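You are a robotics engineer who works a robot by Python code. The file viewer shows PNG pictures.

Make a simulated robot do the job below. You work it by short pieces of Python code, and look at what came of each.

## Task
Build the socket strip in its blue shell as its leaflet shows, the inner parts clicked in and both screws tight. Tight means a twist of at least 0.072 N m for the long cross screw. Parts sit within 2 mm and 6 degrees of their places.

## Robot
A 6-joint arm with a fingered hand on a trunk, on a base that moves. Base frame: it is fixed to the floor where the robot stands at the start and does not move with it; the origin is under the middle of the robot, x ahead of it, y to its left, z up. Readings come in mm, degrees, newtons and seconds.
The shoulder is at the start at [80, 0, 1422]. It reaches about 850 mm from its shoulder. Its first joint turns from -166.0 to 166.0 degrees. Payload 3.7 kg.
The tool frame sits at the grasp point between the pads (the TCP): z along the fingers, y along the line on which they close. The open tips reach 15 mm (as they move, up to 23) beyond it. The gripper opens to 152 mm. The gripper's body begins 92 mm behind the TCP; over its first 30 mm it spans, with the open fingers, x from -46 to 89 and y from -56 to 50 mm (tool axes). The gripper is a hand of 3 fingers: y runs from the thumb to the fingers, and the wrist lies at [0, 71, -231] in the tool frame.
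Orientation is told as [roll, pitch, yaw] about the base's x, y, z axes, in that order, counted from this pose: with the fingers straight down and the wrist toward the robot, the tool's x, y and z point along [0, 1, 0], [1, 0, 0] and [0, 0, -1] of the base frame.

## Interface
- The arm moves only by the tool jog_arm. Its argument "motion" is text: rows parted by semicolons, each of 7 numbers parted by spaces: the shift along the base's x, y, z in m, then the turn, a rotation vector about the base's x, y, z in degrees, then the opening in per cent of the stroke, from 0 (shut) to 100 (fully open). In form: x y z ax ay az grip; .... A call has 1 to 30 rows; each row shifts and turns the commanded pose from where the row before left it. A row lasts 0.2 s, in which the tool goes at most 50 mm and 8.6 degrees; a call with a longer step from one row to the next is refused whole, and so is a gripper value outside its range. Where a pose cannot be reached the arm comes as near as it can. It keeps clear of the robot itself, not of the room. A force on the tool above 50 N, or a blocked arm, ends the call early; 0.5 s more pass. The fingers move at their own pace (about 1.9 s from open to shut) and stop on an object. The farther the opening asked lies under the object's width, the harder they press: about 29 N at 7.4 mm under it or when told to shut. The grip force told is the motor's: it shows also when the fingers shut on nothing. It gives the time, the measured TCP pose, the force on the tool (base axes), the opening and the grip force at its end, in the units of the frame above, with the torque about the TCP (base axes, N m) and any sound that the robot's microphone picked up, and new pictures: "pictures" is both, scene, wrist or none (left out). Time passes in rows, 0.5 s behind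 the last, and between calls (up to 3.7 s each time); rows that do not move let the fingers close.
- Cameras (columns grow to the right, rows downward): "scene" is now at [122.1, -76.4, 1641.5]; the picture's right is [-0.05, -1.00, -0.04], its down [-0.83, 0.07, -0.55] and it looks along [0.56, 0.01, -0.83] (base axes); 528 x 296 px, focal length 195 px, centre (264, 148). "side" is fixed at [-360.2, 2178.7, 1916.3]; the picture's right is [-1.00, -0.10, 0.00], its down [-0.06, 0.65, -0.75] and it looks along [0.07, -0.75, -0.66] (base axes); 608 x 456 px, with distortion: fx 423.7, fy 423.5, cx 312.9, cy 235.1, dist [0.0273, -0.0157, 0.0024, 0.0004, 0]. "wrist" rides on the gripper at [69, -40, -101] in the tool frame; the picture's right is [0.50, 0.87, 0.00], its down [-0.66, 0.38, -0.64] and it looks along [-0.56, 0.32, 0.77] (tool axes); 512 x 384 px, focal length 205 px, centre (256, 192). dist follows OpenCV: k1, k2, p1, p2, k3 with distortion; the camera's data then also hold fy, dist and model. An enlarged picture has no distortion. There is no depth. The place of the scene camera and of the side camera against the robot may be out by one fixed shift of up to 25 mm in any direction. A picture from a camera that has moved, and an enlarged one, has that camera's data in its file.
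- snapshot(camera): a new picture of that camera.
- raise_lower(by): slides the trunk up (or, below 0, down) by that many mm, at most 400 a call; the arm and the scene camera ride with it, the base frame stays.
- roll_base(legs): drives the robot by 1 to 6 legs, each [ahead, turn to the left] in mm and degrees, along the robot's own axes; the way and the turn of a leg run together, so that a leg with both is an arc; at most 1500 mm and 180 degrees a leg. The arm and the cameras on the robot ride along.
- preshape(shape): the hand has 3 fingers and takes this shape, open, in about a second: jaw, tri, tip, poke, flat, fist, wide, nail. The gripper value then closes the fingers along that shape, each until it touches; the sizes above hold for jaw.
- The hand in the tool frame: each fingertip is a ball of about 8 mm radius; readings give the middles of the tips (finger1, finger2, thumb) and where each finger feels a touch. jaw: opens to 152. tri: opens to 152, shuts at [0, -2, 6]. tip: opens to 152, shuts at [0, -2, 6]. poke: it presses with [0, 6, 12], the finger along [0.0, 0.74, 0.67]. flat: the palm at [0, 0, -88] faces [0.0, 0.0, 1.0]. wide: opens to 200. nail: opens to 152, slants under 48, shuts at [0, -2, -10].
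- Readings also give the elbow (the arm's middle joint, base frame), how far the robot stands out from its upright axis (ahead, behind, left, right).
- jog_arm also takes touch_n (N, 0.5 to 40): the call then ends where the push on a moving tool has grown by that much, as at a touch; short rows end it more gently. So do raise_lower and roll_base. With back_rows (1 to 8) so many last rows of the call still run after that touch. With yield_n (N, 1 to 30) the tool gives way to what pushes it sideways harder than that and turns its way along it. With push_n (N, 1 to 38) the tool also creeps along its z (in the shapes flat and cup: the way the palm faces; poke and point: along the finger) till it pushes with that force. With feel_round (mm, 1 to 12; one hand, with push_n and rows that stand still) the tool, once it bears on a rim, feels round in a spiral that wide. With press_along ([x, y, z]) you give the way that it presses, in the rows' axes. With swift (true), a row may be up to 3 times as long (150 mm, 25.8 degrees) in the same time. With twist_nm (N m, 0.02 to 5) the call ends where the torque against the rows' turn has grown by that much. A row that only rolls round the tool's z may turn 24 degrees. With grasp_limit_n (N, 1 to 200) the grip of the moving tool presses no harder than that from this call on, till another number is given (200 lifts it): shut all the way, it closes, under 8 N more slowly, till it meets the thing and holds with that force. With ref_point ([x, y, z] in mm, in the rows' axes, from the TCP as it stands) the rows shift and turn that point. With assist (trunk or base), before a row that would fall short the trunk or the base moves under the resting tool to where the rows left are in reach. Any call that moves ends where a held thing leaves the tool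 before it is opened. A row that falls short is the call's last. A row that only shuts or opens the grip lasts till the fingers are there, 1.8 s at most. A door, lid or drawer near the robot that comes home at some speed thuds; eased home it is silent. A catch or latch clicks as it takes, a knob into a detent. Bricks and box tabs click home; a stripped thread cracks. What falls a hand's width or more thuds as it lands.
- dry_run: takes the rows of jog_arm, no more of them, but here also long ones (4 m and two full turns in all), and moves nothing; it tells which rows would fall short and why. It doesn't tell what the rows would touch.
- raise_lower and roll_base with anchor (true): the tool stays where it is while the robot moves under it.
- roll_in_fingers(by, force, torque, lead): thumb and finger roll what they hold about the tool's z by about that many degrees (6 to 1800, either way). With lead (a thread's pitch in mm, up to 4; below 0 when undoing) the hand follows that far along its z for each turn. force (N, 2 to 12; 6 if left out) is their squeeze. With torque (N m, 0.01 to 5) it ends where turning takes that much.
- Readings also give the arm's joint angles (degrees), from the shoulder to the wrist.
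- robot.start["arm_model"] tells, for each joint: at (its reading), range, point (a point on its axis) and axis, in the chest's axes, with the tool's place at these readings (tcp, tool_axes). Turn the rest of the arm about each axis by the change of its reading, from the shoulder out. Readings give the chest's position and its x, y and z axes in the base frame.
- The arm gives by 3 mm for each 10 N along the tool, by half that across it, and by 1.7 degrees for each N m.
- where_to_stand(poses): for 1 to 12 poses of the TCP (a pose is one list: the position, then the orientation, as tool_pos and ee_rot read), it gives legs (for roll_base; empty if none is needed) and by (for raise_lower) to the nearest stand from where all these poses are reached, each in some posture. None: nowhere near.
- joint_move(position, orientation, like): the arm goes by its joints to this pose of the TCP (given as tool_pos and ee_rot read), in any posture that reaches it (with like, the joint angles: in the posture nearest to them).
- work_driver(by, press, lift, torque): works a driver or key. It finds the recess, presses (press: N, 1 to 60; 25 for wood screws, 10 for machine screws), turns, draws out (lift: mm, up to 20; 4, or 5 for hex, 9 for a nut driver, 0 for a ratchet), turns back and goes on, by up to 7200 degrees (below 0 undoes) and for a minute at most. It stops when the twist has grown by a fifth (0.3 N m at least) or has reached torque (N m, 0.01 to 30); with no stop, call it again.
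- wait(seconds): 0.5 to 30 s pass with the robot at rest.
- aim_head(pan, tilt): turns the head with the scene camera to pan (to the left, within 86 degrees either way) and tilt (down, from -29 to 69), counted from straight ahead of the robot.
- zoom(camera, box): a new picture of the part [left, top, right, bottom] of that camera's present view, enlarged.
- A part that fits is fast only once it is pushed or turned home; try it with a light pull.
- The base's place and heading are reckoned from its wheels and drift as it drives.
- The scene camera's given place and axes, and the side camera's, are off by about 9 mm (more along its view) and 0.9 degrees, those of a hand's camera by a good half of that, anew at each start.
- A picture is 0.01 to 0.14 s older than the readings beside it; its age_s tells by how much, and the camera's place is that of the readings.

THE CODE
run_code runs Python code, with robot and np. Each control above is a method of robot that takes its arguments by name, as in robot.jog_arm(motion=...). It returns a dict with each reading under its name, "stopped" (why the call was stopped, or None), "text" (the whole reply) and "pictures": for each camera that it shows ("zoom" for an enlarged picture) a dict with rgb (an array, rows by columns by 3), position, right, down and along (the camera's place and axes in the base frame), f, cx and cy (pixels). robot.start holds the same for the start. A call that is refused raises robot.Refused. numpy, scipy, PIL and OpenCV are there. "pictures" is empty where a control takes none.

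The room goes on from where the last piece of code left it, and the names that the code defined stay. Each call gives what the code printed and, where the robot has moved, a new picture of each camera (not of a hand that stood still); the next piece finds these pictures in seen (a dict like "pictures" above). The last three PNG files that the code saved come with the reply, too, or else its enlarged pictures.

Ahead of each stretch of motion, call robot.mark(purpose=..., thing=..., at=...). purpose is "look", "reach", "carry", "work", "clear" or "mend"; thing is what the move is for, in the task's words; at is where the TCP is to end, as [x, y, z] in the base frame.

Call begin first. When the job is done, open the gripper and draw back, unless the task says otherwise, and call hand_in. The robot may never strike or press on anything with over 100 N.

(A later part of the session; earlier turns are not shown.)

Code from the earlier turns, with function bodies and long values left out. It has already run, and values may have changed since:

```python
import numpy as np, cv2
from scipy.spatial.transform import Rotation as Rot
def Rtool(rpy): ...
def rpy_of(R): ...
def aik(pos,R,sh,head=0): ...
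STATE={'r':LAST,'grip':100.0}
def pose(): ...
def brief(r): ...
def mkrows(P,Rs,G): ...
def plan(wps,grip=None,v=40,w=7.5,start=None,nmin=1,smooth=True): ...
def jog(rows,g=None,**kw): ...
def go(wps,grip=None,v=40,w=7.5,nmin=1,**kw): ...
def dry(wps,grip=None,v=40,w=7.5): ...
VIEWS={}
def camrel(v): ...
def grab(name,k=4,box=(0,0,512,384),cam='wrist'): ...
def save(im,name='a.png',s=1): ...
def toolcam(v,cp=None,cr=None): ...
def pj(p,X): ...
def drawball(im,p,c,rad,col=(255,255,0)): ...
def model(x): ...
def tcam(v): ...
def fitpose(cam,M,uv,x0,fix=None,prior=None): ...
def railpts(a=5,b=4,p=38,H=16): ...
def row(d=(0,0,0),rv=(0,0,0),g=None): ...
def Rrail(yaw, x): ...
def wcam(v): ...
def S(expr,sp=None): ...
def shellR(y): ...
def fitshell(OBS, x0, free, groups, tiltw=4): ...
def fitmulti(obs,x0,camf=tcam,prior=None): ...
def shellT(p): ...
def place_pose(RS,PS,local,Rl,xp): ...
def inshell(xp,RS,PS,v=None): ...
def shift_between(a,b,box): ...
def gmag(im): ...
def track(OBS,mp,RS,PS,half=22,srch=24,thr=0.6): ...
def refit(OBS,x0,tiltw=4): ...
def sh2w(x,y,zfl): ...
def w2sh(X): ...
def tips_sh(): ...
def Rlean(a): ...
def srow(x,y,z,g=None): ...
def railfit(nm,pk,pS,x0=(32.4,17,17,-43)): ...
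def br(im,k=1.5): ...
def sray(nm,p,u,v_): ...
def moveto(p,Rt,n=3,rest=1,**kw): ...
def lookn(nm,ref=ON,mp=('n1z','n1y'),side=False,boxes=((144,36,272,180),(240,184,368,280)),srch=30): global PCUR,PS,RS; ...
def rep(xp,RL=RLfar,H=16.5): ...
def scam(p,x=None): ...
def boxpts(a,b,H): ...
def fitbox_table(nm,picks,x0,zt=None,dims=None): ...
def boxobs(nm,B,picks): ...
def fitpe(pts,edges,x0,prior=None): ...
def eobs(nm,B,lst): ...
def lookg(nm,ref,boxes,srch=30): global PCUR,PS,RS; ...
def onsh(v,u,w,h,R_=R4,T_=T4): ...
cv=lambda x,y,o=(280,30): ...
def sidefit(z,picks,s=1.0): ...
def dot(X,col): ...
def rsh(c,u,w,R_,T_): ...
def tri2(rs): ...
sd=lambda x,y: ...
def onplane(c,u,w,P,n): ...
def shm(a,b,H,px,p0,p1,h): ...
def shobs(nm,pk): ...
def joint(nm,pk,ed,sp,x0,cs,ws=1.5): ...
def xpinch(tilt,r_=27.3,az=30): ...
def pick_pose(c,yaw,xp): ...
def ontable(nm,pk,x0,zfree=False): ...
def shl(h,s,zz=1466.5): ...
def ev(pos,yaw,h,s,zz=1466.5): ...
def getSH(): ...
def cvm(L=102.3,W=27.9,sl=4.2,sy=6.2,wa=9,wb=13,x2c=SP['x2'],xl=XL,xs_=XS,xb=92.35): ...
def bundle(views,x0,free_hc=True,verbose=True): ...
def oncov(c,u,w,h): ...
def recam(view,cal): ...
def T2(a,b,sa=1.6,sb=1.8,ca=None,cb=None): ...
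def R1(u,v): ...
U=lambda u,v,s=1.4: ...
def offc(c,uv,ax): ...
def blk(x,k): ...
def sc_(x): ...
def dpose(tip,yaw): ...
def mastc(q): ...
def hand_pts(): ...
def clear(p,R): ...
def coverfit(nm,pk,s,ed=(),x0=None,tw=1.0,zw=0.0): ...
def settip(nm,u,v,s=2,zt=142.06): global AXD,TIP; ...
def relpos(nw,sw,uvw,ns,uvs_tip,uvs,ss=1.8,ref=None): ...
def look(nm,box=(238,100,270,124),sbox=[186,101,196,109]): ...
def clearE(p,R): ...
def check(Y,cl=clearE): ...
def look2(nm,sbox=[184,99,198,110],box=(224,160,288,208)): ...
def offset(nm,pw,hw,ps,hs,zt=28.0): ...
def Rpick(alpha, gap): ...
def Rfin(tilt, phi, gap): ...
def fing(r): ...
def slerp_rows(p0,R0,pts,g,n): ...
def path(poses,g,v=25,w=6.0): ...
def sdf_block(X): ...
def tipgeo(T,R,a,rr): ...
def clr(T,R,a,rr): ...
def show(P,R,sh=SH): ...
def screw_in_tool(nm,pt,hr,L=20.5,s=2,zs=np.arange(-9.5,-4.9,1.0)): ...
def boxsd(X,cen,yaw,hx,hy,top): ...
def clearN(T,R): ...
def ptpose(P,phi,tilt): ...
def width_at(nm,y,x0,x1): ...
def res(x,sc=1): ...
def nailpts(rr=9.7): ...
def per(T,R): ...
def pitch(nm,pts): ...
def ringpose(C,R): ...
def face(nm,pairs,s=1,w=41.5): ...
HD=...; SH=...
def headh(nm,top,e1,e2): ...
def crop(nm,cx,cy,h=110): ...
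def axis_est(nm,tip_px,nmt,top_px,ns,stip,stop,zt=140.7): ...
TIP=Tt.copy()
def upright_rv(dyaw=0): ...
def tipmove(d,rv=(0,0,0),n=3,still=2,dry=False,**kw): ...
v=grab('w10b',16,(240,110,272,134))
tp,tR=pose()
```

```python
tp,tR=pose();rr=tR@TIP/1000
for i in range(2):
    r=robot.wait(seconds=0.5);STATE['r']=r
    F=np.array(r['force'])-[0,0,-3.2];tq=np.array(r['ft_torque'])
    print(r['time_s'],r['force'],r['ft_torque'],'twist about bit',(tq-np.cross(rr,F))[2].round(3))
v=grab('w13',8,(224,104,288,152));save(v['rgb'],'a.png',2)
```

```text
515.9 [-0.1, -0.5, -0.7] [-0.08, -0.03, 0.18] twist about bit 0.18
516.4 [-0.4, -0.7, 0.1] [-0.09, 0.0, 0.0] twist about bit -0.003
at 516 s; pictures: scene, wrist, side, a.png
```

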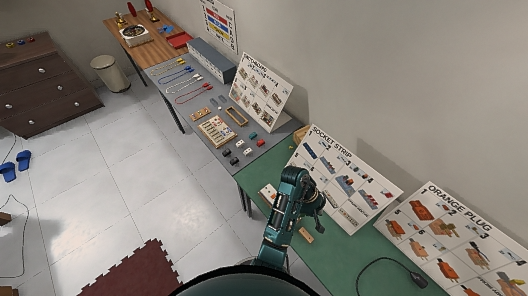

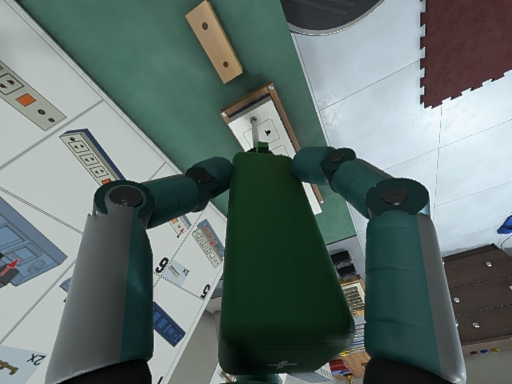

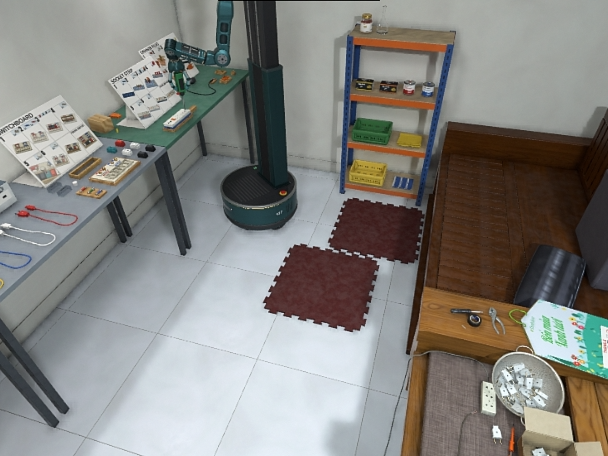

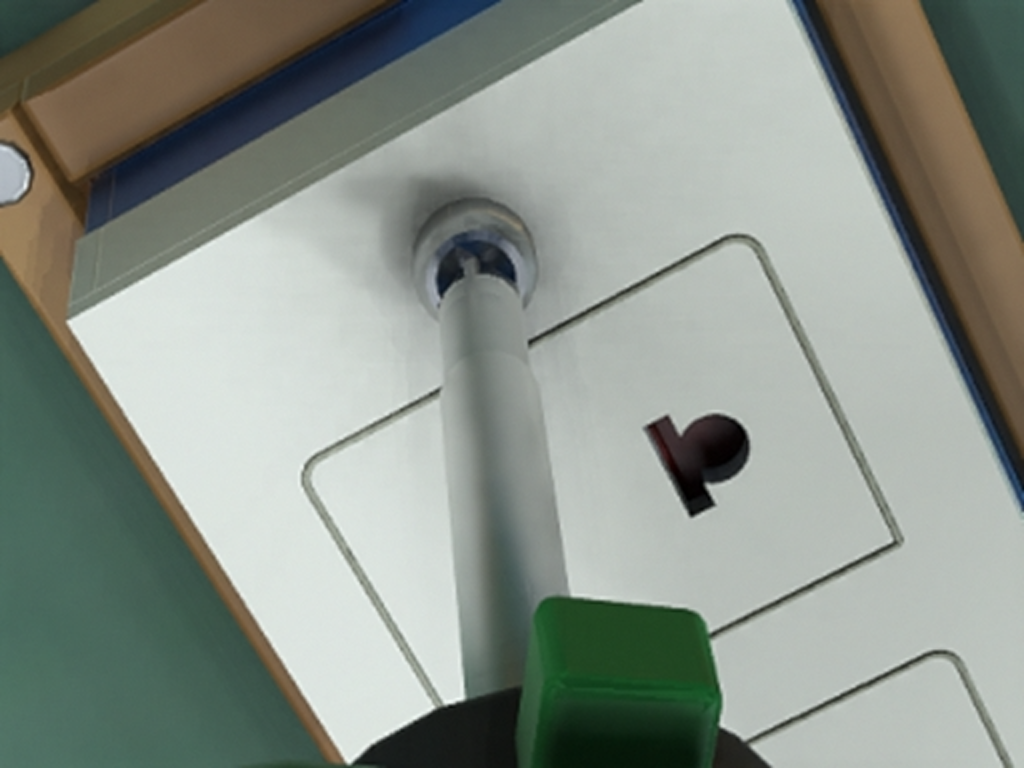

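```python
tp,tR=pose();T=tp+tR@TIP;print(T)
for yw in (110,120,135,150,165):
    P,R=dpose((651,40.4,826),yw);q,m=aik(P,R,SH,HD);print(yw,P.round(0),None if q is None else q.round(0),round(m,1),None if q is None else round(mastc(q)),round(clear(P,R)))
```

```text
[ 617.93 -141.87  821.03]
110 [649.  30. 967.] [   1.   24.    0.   81.  -38. -115.  -83.] -0.0 260 144
120 [651.  30. 967.] [   0.   22.    0.   84.  -39. -110.  -92.] 5.0 252 143
135 [654.  30. 967.] [   0.   20.    0.   87.  -38. -102. -105.] 12.9 240 142
150 [656.  32. 967.] [   1.   18.    0.   91.  -35.  -94. -117.] 20.7 229 141
165 [658.  33. 967.] [   2.   16.    0.   93.  -30.  -87. -130.] 27.9 218 140
at 516 s; pictures: none, as the robot has not moved
```

```python
tp,tR=pose();T=tp+tR@TIP
w=[]
for tip,yw in (((T[0],T[1],846),114),((640,-20,852),140),((651,40.4,848),150),((651,40.4,838),150)):
    P,R=dpose(tip,yw);w.append((P,rpy_of(R)))
rows0=[row((0,0,2),g=0),row((0,0,5),g=0)]
rows,Y,g=plan(w,grip=0,v=30,start=(tp+[0,0,7],tR))
for y in Y: print((y[:3]+Rtool(y[3:])@TIP).round(1),y[3:].round(1))
d=robot.dry_run(motion='; '.join(rows0+rows))['text'].split('\n')[0];print(d)
if d.startswith('every row'):
    robot.mark(purpose='reach',thing='left cross screw, with the driver',at=[float(x) for x in w[-1][0]])
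    r=jog(rows0+rows+[row(g=0)]*2)
    look('x0',box=(238,100,270,124),sbox=[163,110,175,119])
```

```text
[ 617.9 -141.9  828. ] [  1.1  -2.8 111.6]
[ 617.9 -141.9  841.6] [  1.   -3.  113.4]
[ 621.9 -119.8  847.1] [  1.   -3.1 118.6]
[626.6 -93.5 848.4] [  1.   -3.1 124.2]
[631.4 -67.3 849.7] [  1.   -3.1 129.8]
[636.1 -41.1 851. ] [  1.   -3.1 135.4]
[640.9 -15.1 851.7] [  1.   -3.1 140.8]
[645.6  11.  849.9] [  1.   -3.1 145.1]
[650.4  37.  848.2] [  1.   -3.1 149.4]
[651.   40.4 838. ] [  1.   -3.1 150. ]
every row is in reach
time_s: 519.5
tool_pos: [657.0, 33.7, 977.5]
ee_rot: [1.3, -3.2, 149.9]
force: [0.4, 0.5, -3.4]
mean force: [0.3, -0.22, -3.2]
ft_torque: [-0.01, 0.0, 0.01]
grip_width: 45.3
grip_force: 29.1
fingertips: [[29.5, 16.2, 5.9], [-24.7, 15.5, 4.2], [0.8, -23.4, 4.1]]
touch: [[25.3, 14.9, 4.6], [-20.4, 12.7, 3.5], [2.6, -19.1, 4.7]]
joint angles: [0.2, 18.6, 0.0, 91.9, -35.0, -96.2, -118.3]
joints allow a turn about the tool's z of: [30.0, -50.0]
at 520 s; pictures: scene, wrist, side, a.png, b.png
```

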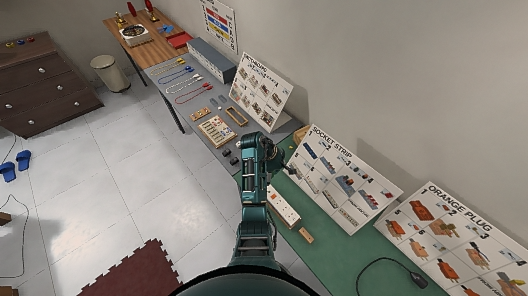

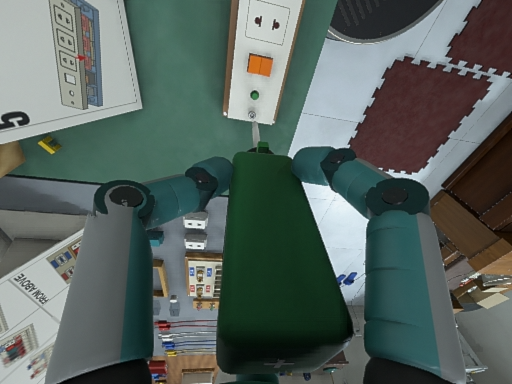

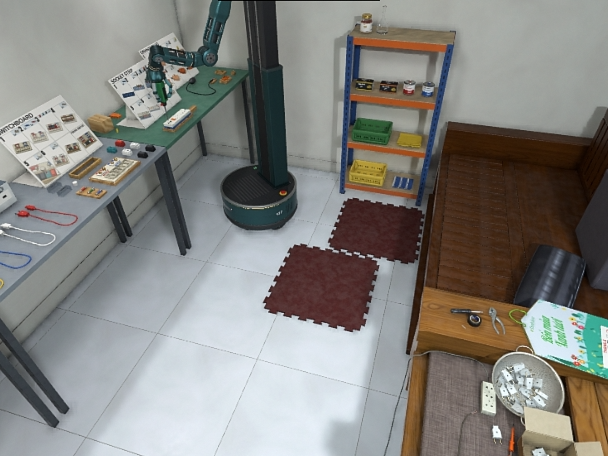

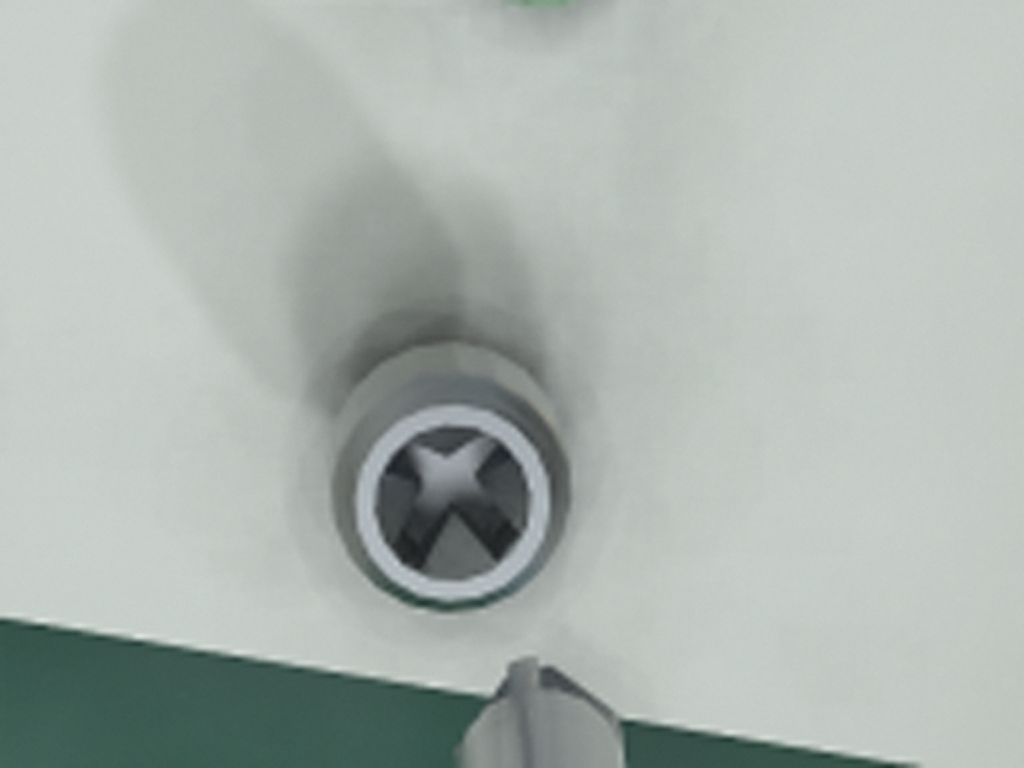

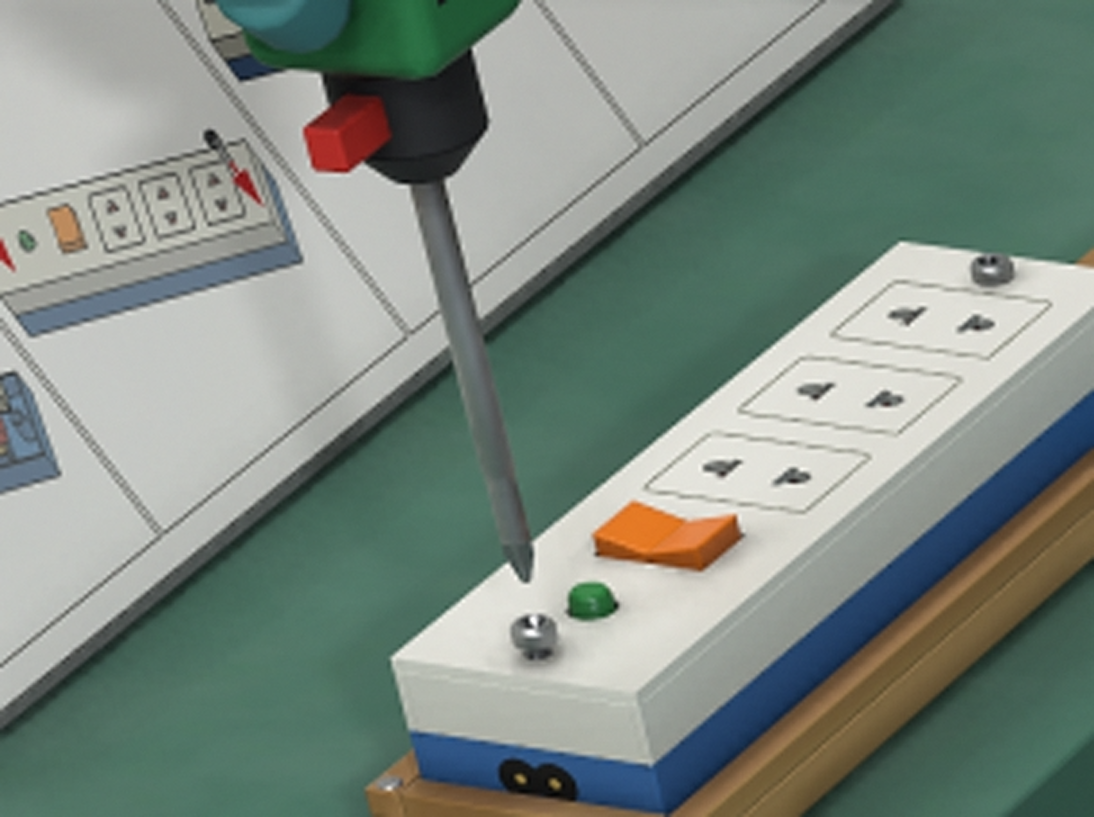

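```python
v=grab('x0t',8,(250,336,314,384));save(v['rgb'],'a.png',2)
z=robot.zoom(camera='side',box=[138,80,194,122])['pictures']['zoom'];VIEWS['x0ms']=z;save(z['rgb'],'b.png',1.8)
v=grab('x0m',16,(240,110,272,134));save(v['rgb'],'c.png',2)
```

```text
at 520 s; pictures: a.png, b.png, c.png
```

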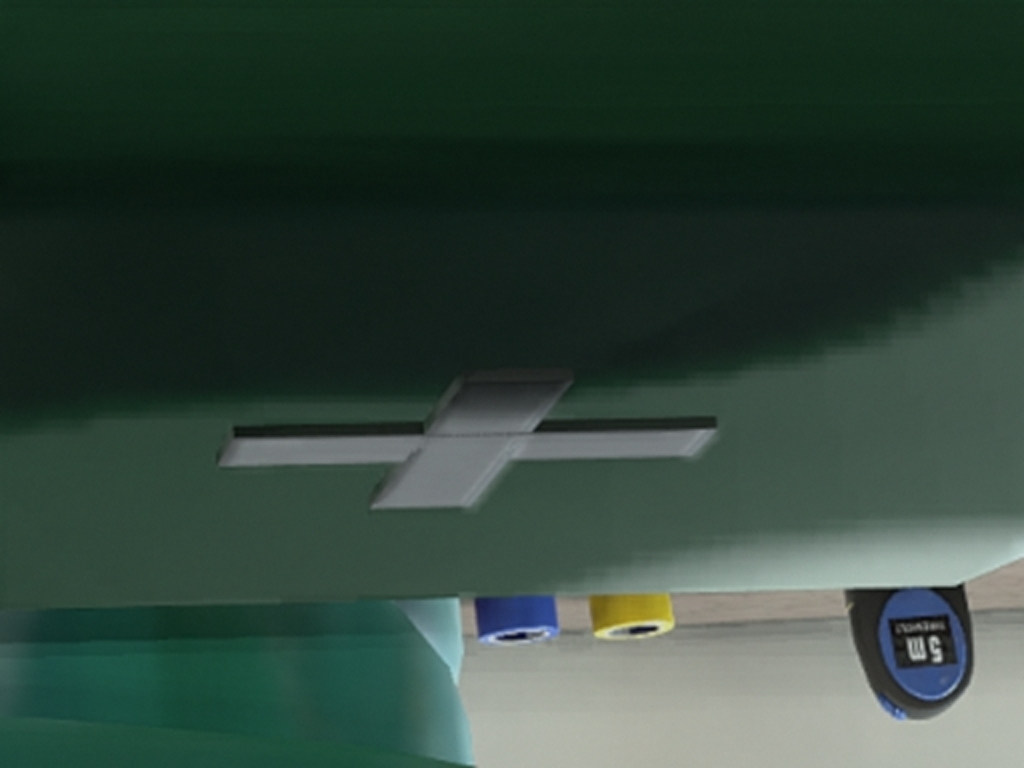

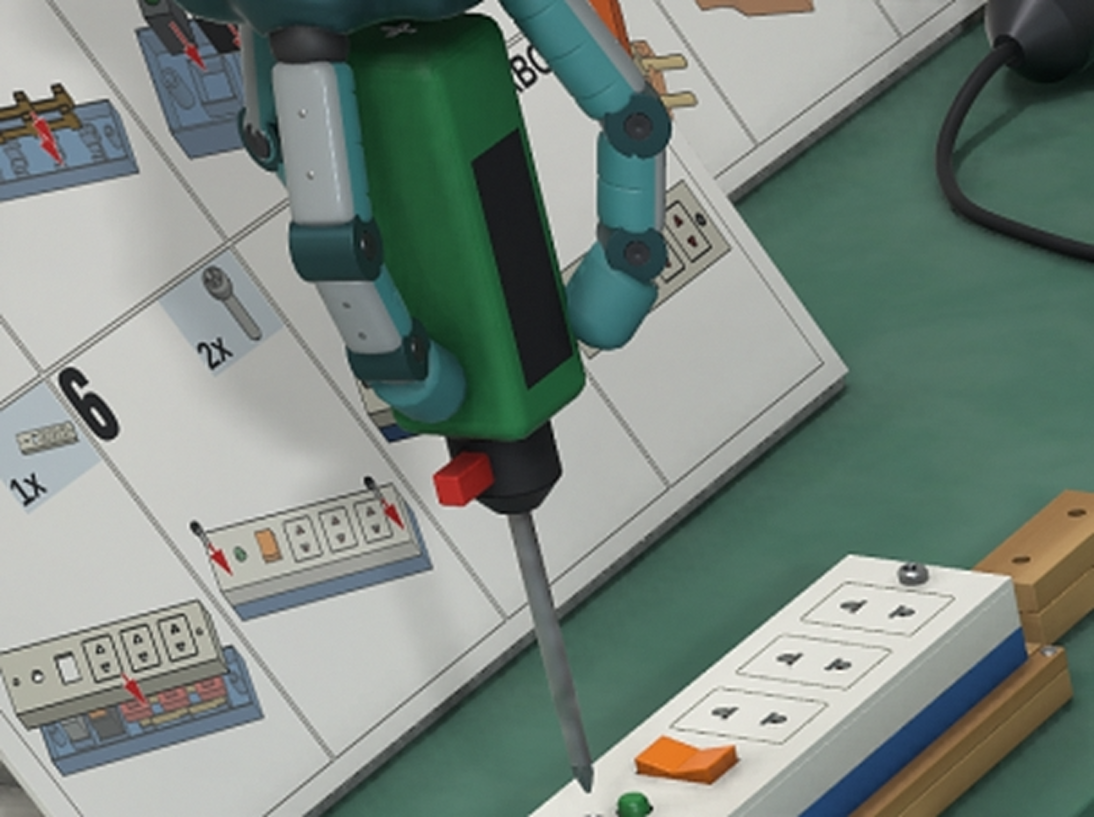

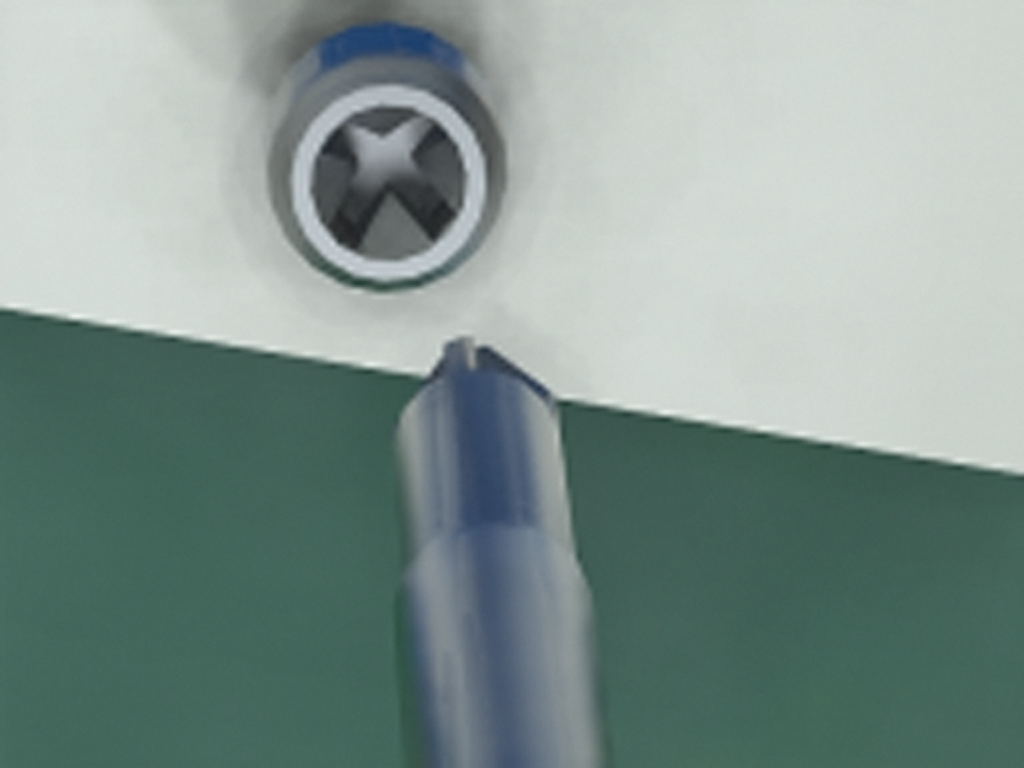

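```python
Tt,Xt,c=axis_est('x0m',(470,359),'x0t',(468,447),'x0ms',(588,790),(400,30))
TIP=Tt.copy();TOP=Xt.copy();AXD=(TIP-TOP)/np.linalg.norm(TIP-TOP)
X,dd,c=relpos('x0m',2,(390,182),'x0s',(527,582),(533,624))
rv=upright_rv(0);print(rv)
d=dd+[0,0,3.0];P2=tipmove(d,rv,3,dry=True)
```

```text
tip [ -7.85   2.81 140.7 ] top [ -2.44  12.02 -80.17] [1.4, 1.4] len 221.1
axis base [-0.01  0.01 -1.  ] deg [-0.65  0.5 ] tool [-1.4  -2.39]
target [652.5  40.4 826.5] [0.1, 0.1] minus tip [  2.34  -2.73 -10.51]
[-0.5  -0.65  0.  ]
[657.7  32.2 970.1] [  1.4  -2.4 149.9] every row is in reach
at 520 s; pictures: scene, wrist, side
```

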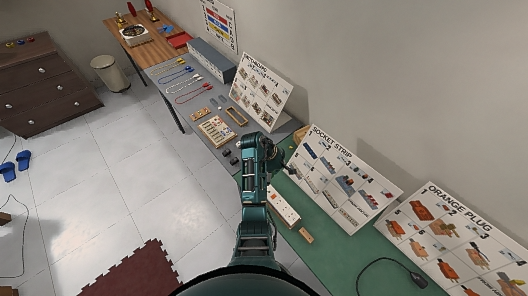

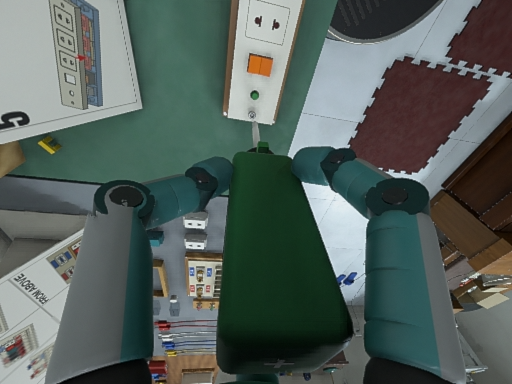

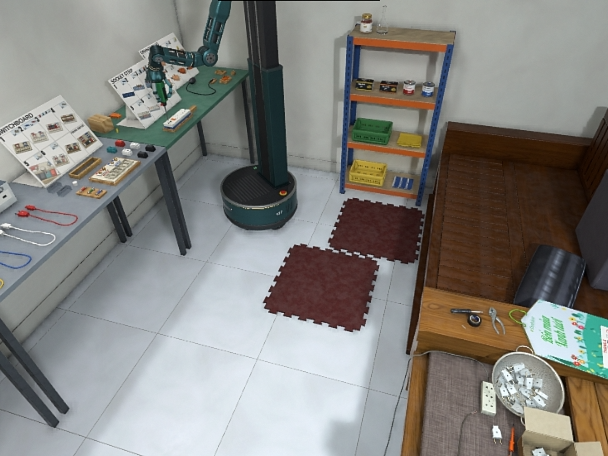

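```python
robot.mark(purpose='reach',thing='left cross screw, with the driver',at=[float(x) for x in P2])
r=tipmove(d,rv,3)
look('x1',box=(240,110,272,134),sbox=[163,110,175,119])
```

```text
time_s: 521.0
tool_pos: [658.2, 32.0, 971.0]
ee_rot: [1.2, -2.0, 149.9]
force: [-0.1, -1.1, -2.7]
mean force: [-0.25, 0.09, -3.14]
ft_torque: [-0.02, -0.02, 0.01]
grip_width: 45.3
grip_force: 28.6
fingertips: [[29.5, 16.2, 5.9], [-24.7, 15.5, 4.2], [0.8, -23.4, 4.1]]
touch: [[25.6, 14.8, 4.6], [-21.6, 12.5, 3.6], [2.0, -18.8, 3.8]]
joint angles: [-0.2, 18.1, 0.0, 90.8, -36.1, -94.5, -117.2]
joints allow a turn about the tool's z of: [40.0, -50.0]
at 521 s; pictures: scene, wrist, side, a.png, b.png
```

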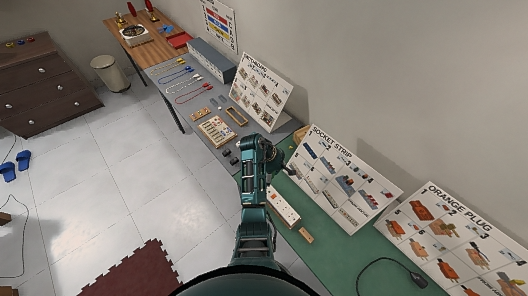

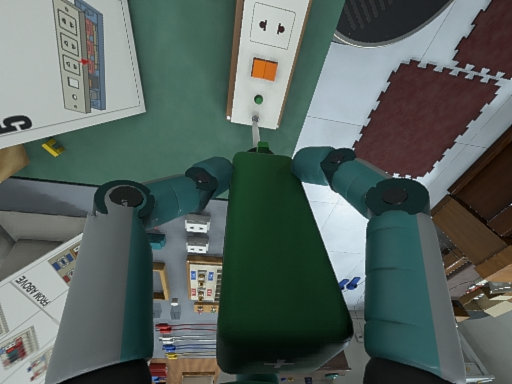

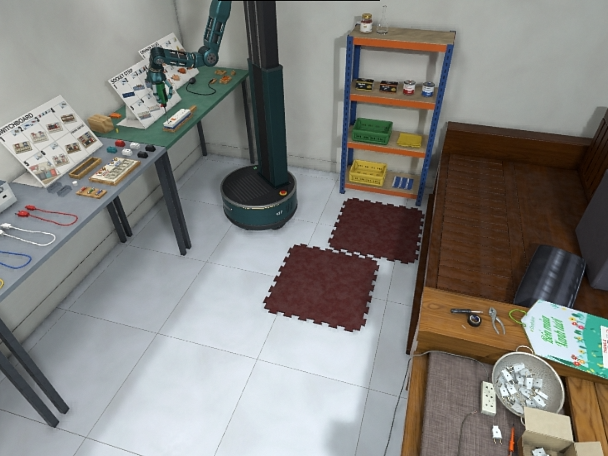

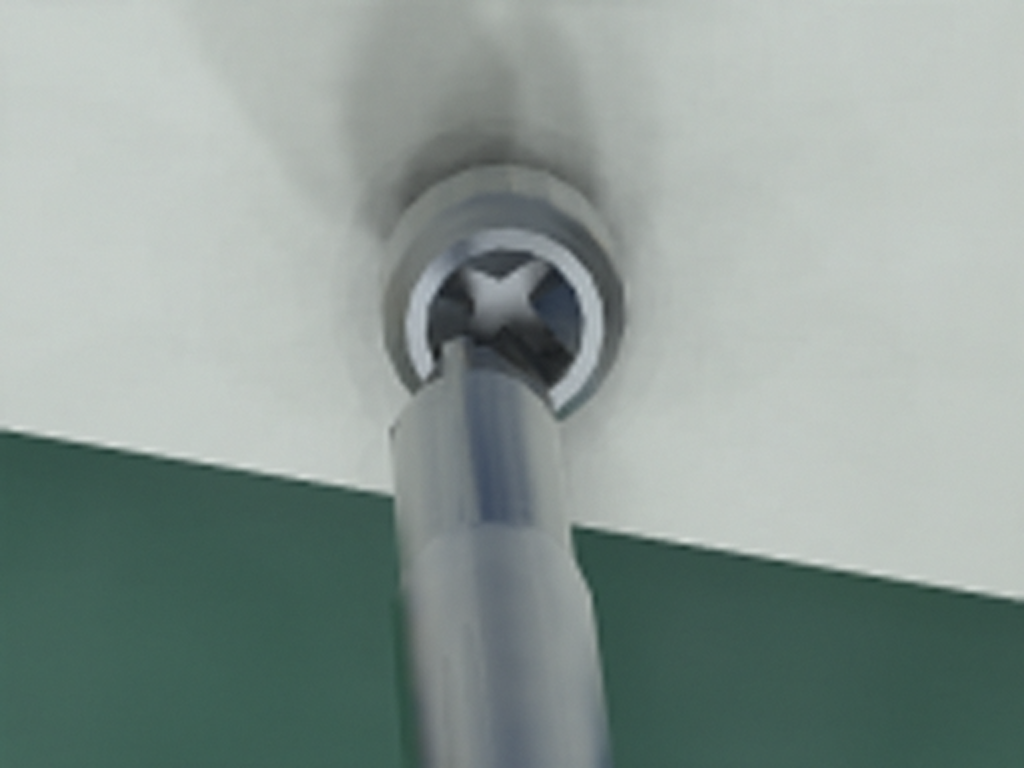

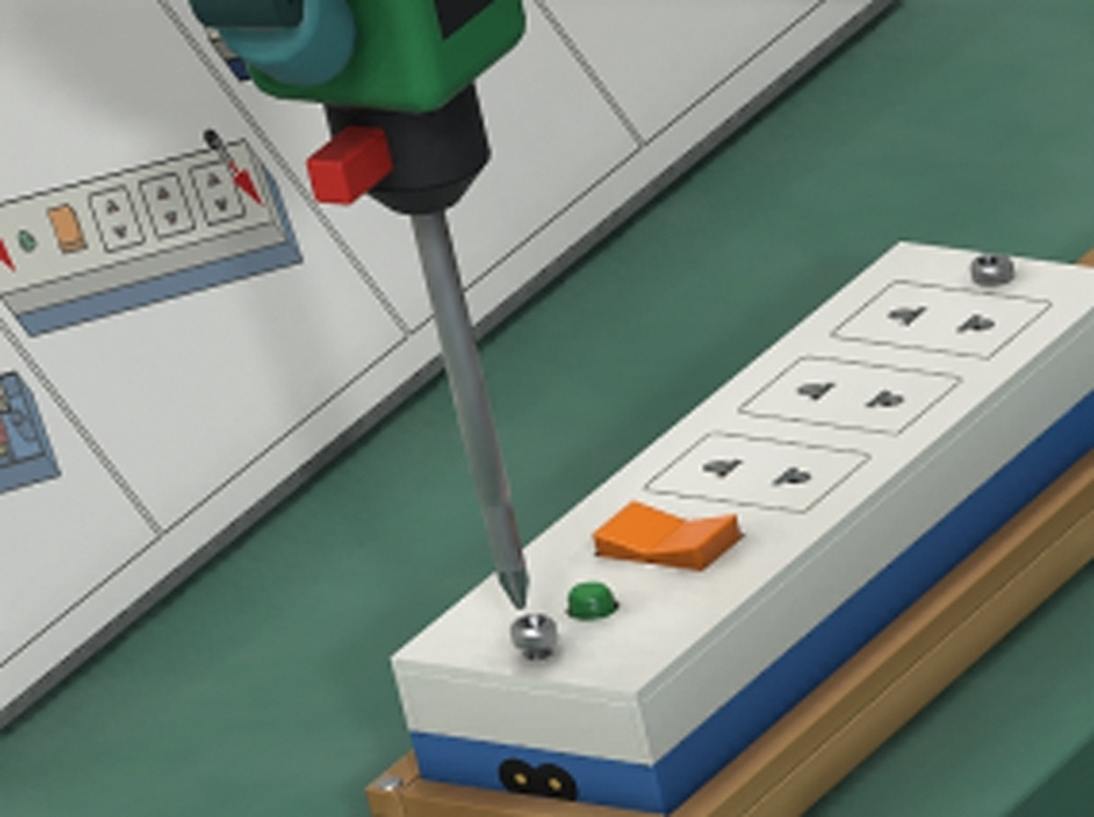

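```python
X,dd,c=relpos('x1',2,(505,326),'x1s',(521,609),(533,624))
robot.mark(purpose='work',thing='left cross screw: seat the bit and drive it tight',at=[float(x) for x in pose()[0]+dd+[0,0,-6]])
rows=[row((dd[0]*0.5,dd[1]*0.5,-0.7),g=0)]*2+[row((0,0,-0.8),g=0)]*8
r=jog(rows,touch_n=3)
look('x2',box=(240,110,272,134),sbox=[163,110,175,119])
```

```text
target [652.4  40.1 827.1] [0.2, 0.2] minus tip [-1.56 -0.05 -3.22]
time_s: 523.5
tool_pos: [654.5, 31.7, 965.5]
ee_rot: [1.2, -2.0, 149.9]
force: [0.3, -0.7, -1.5]
ft_torque: [-0.08, -0.02, 0.03]
grip_width: 45.3
grip_force: 28.4
fingertips: [[29.5, 16.2, 5.9], [-24.7, 15.5, 4.2], [0.8, -23.4, 4.1]]
touch: [[24.8, 15.7, 5.1], [-20.6, 13.6, 4.1], [2.9, -19.0, 3.9]]
joint angles: [-0.5, 17.7, 0.0, 90.3, -36.2, -94.0, -116.4]
joints allow a turn about the tool's z of: [40.0, -50.0]
stopped in row 10: the force on the tool changed by as much as was asked; the commanded pose now lies on the row's line, as far along as the tool got
at 524 s; pictures: scene, wrist, side, a.png, b.png
```

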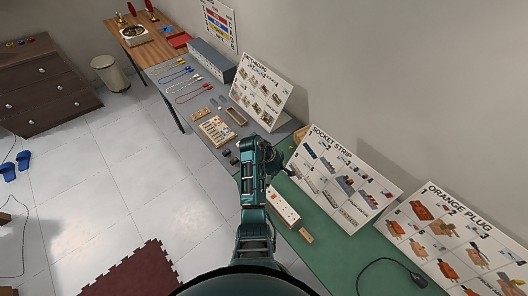

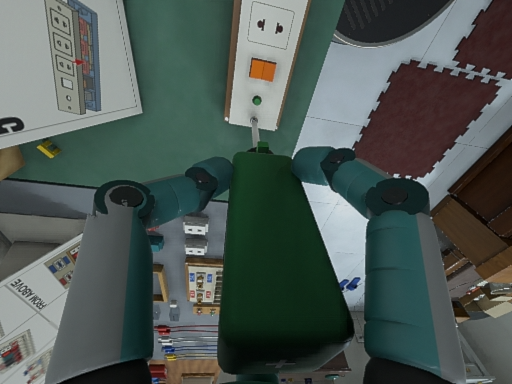

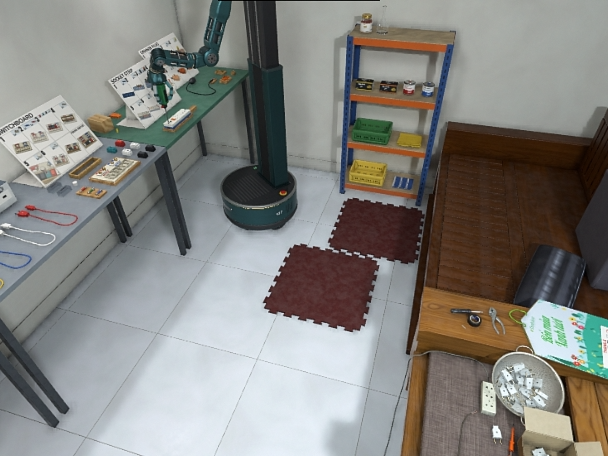

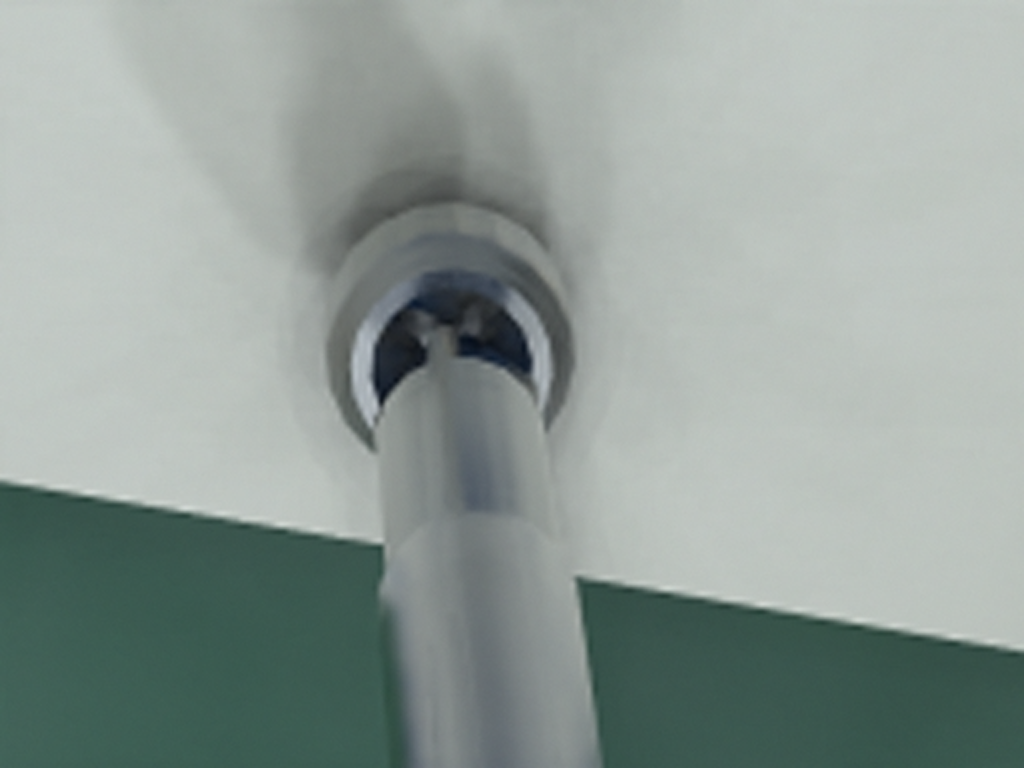

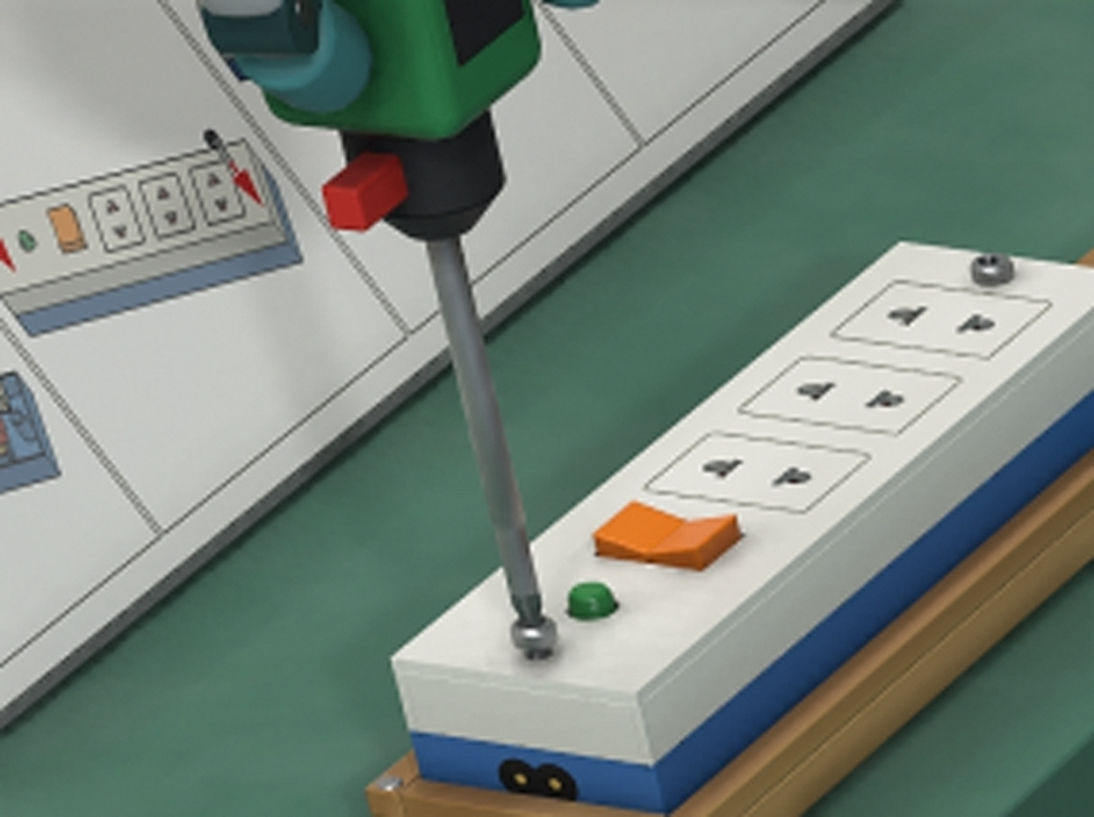

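```python
tp,tR=pose()
rows=[row((0.2,-0.15,0),(0,0,-0.1),0)]*2+[row((0,0,0),(0,0,-0.1),0)]*18
r=jog(rows,push_n=6,press_along=[0,0,-1],twist_nm=0.13,ref_point=[float(x) for x in tR@TIP])
print([l for l in r['text'].split('\n') if 'sound' in l])
look('x3',box=(240,110,272,134),sbox=[163,110,175,119])
```

```text
time_s: 528.0
tool_pos: [656.5, 30.5, 964.3]
ee_rot: [0.9, -2.2, 148.1]
force: [-0.1, 0.1, 1.9]
ft_torque: [-0.06, -0.04, 0.04]
grip_width: 45.3
grip_force: 29.3
fingertips: [[29.5, 16.2, 5.9], [-24.7, 15.5, 4.2], [0.0, -23.2, 3.4]]
touch: [[24.4, 15.7, 5.0], [-20.4, 13.0, 4.1], [1.9, -19.0, 4.2]]
joint angles: [-0.3, 17.9, 0.0, 89.8, -36.2, -94.6, -114.8]
joints allow a turn about the tool's z of: [40.0, -50.0]
[]
at 528 s; pictures: scene, wrist, side, a.png, b.png
```

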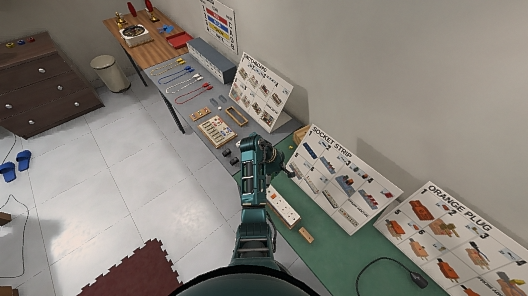

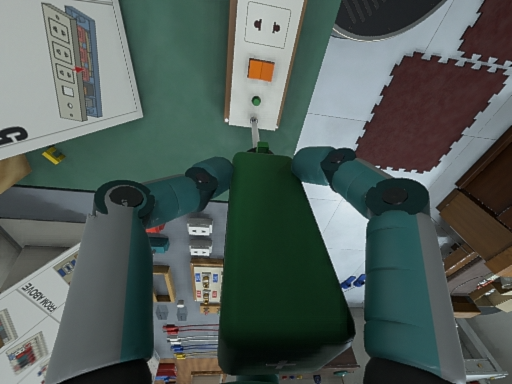

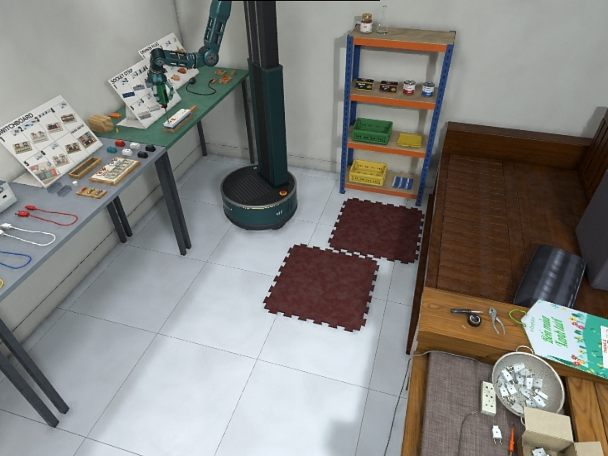

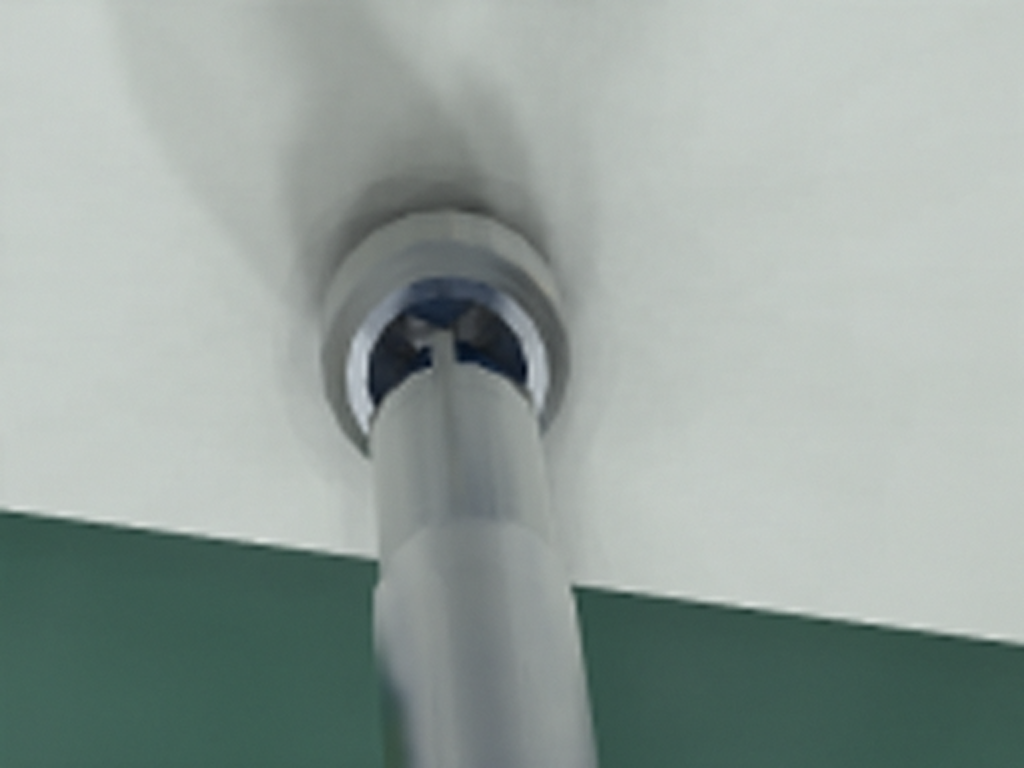

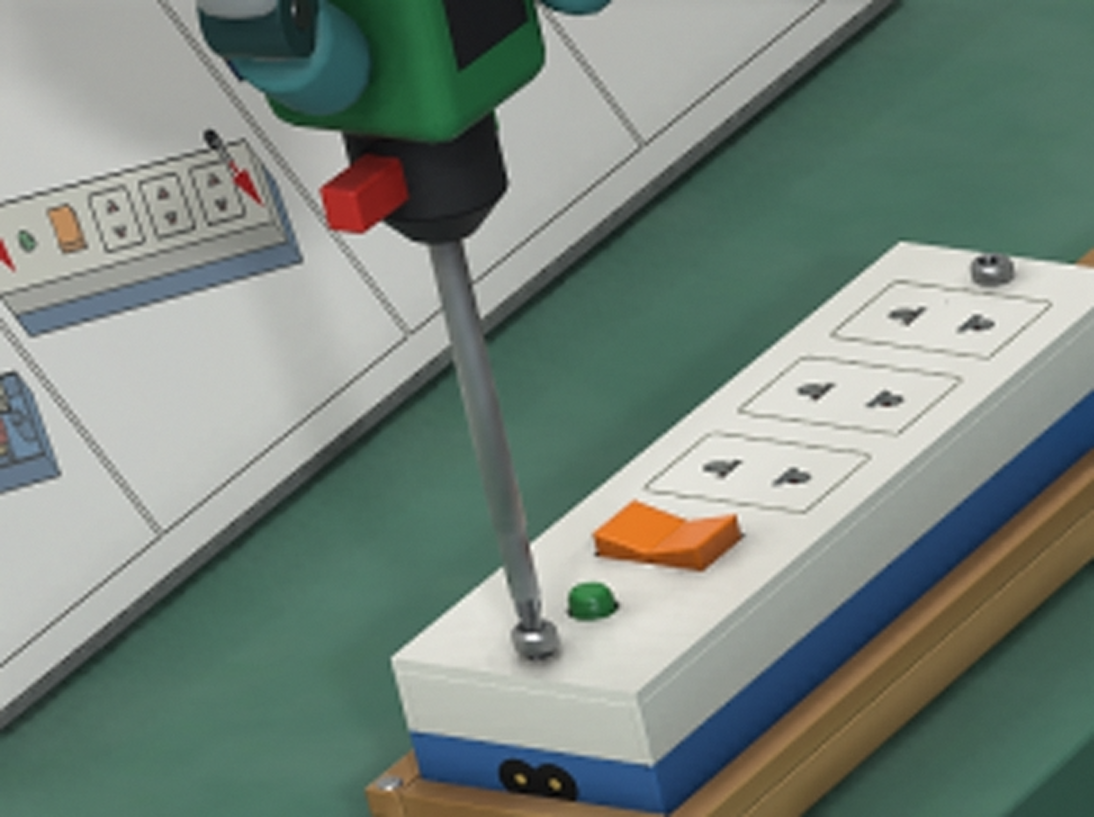

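```python
def strip_watch(n=3,sec=0.5):
    ims=[grab('t',16,(240,110,272,134))['rgb'][70:290,120:330]]
    for i in range(n):
        r=robot.wait(seconds=sec);STATE['r']=r
        print([l for l in r['text'].split('\n') if l.startswith(('time','tool_pos','mean','ft_','sound','stop'))])
        ims.append(grab('t',16,(240,110,272,134))['rgb'][70:290,120:330])
    save(np.hstack(ims),'a.png',1.8)
strip_watch(3)
z=robot.zoom(camera='side',box=[163,110,175,119])['pictures']['zoom'];save(z['rgb'],'b.png',1.8)
```

```text
['time_s: 531.1', 'tool_pos: [656.5, 30.5, 963.9]', 'mean force: [0.02, -0.33, 1.36]', 'ft_torque: [-0.04, -0.01, -0.01]']
['time_s: 531.6', 'tool_pos: [656.5, 30.5, 963.8]', 'mean force: [0.34, -0.17, 1.46]', 'ft_torque: [-0.03, -0.03, 0.03]']
['time_s: 532.1', 'tool_pos: [656.5, 30.5, 963.8]', 'mean force: [0.49, -0.67, 1.26]', 'ft_torque: [-0.05, 0.0, -0.02]']
at 532 s; pictures: scene, wrist, side, a.png, b.png
```

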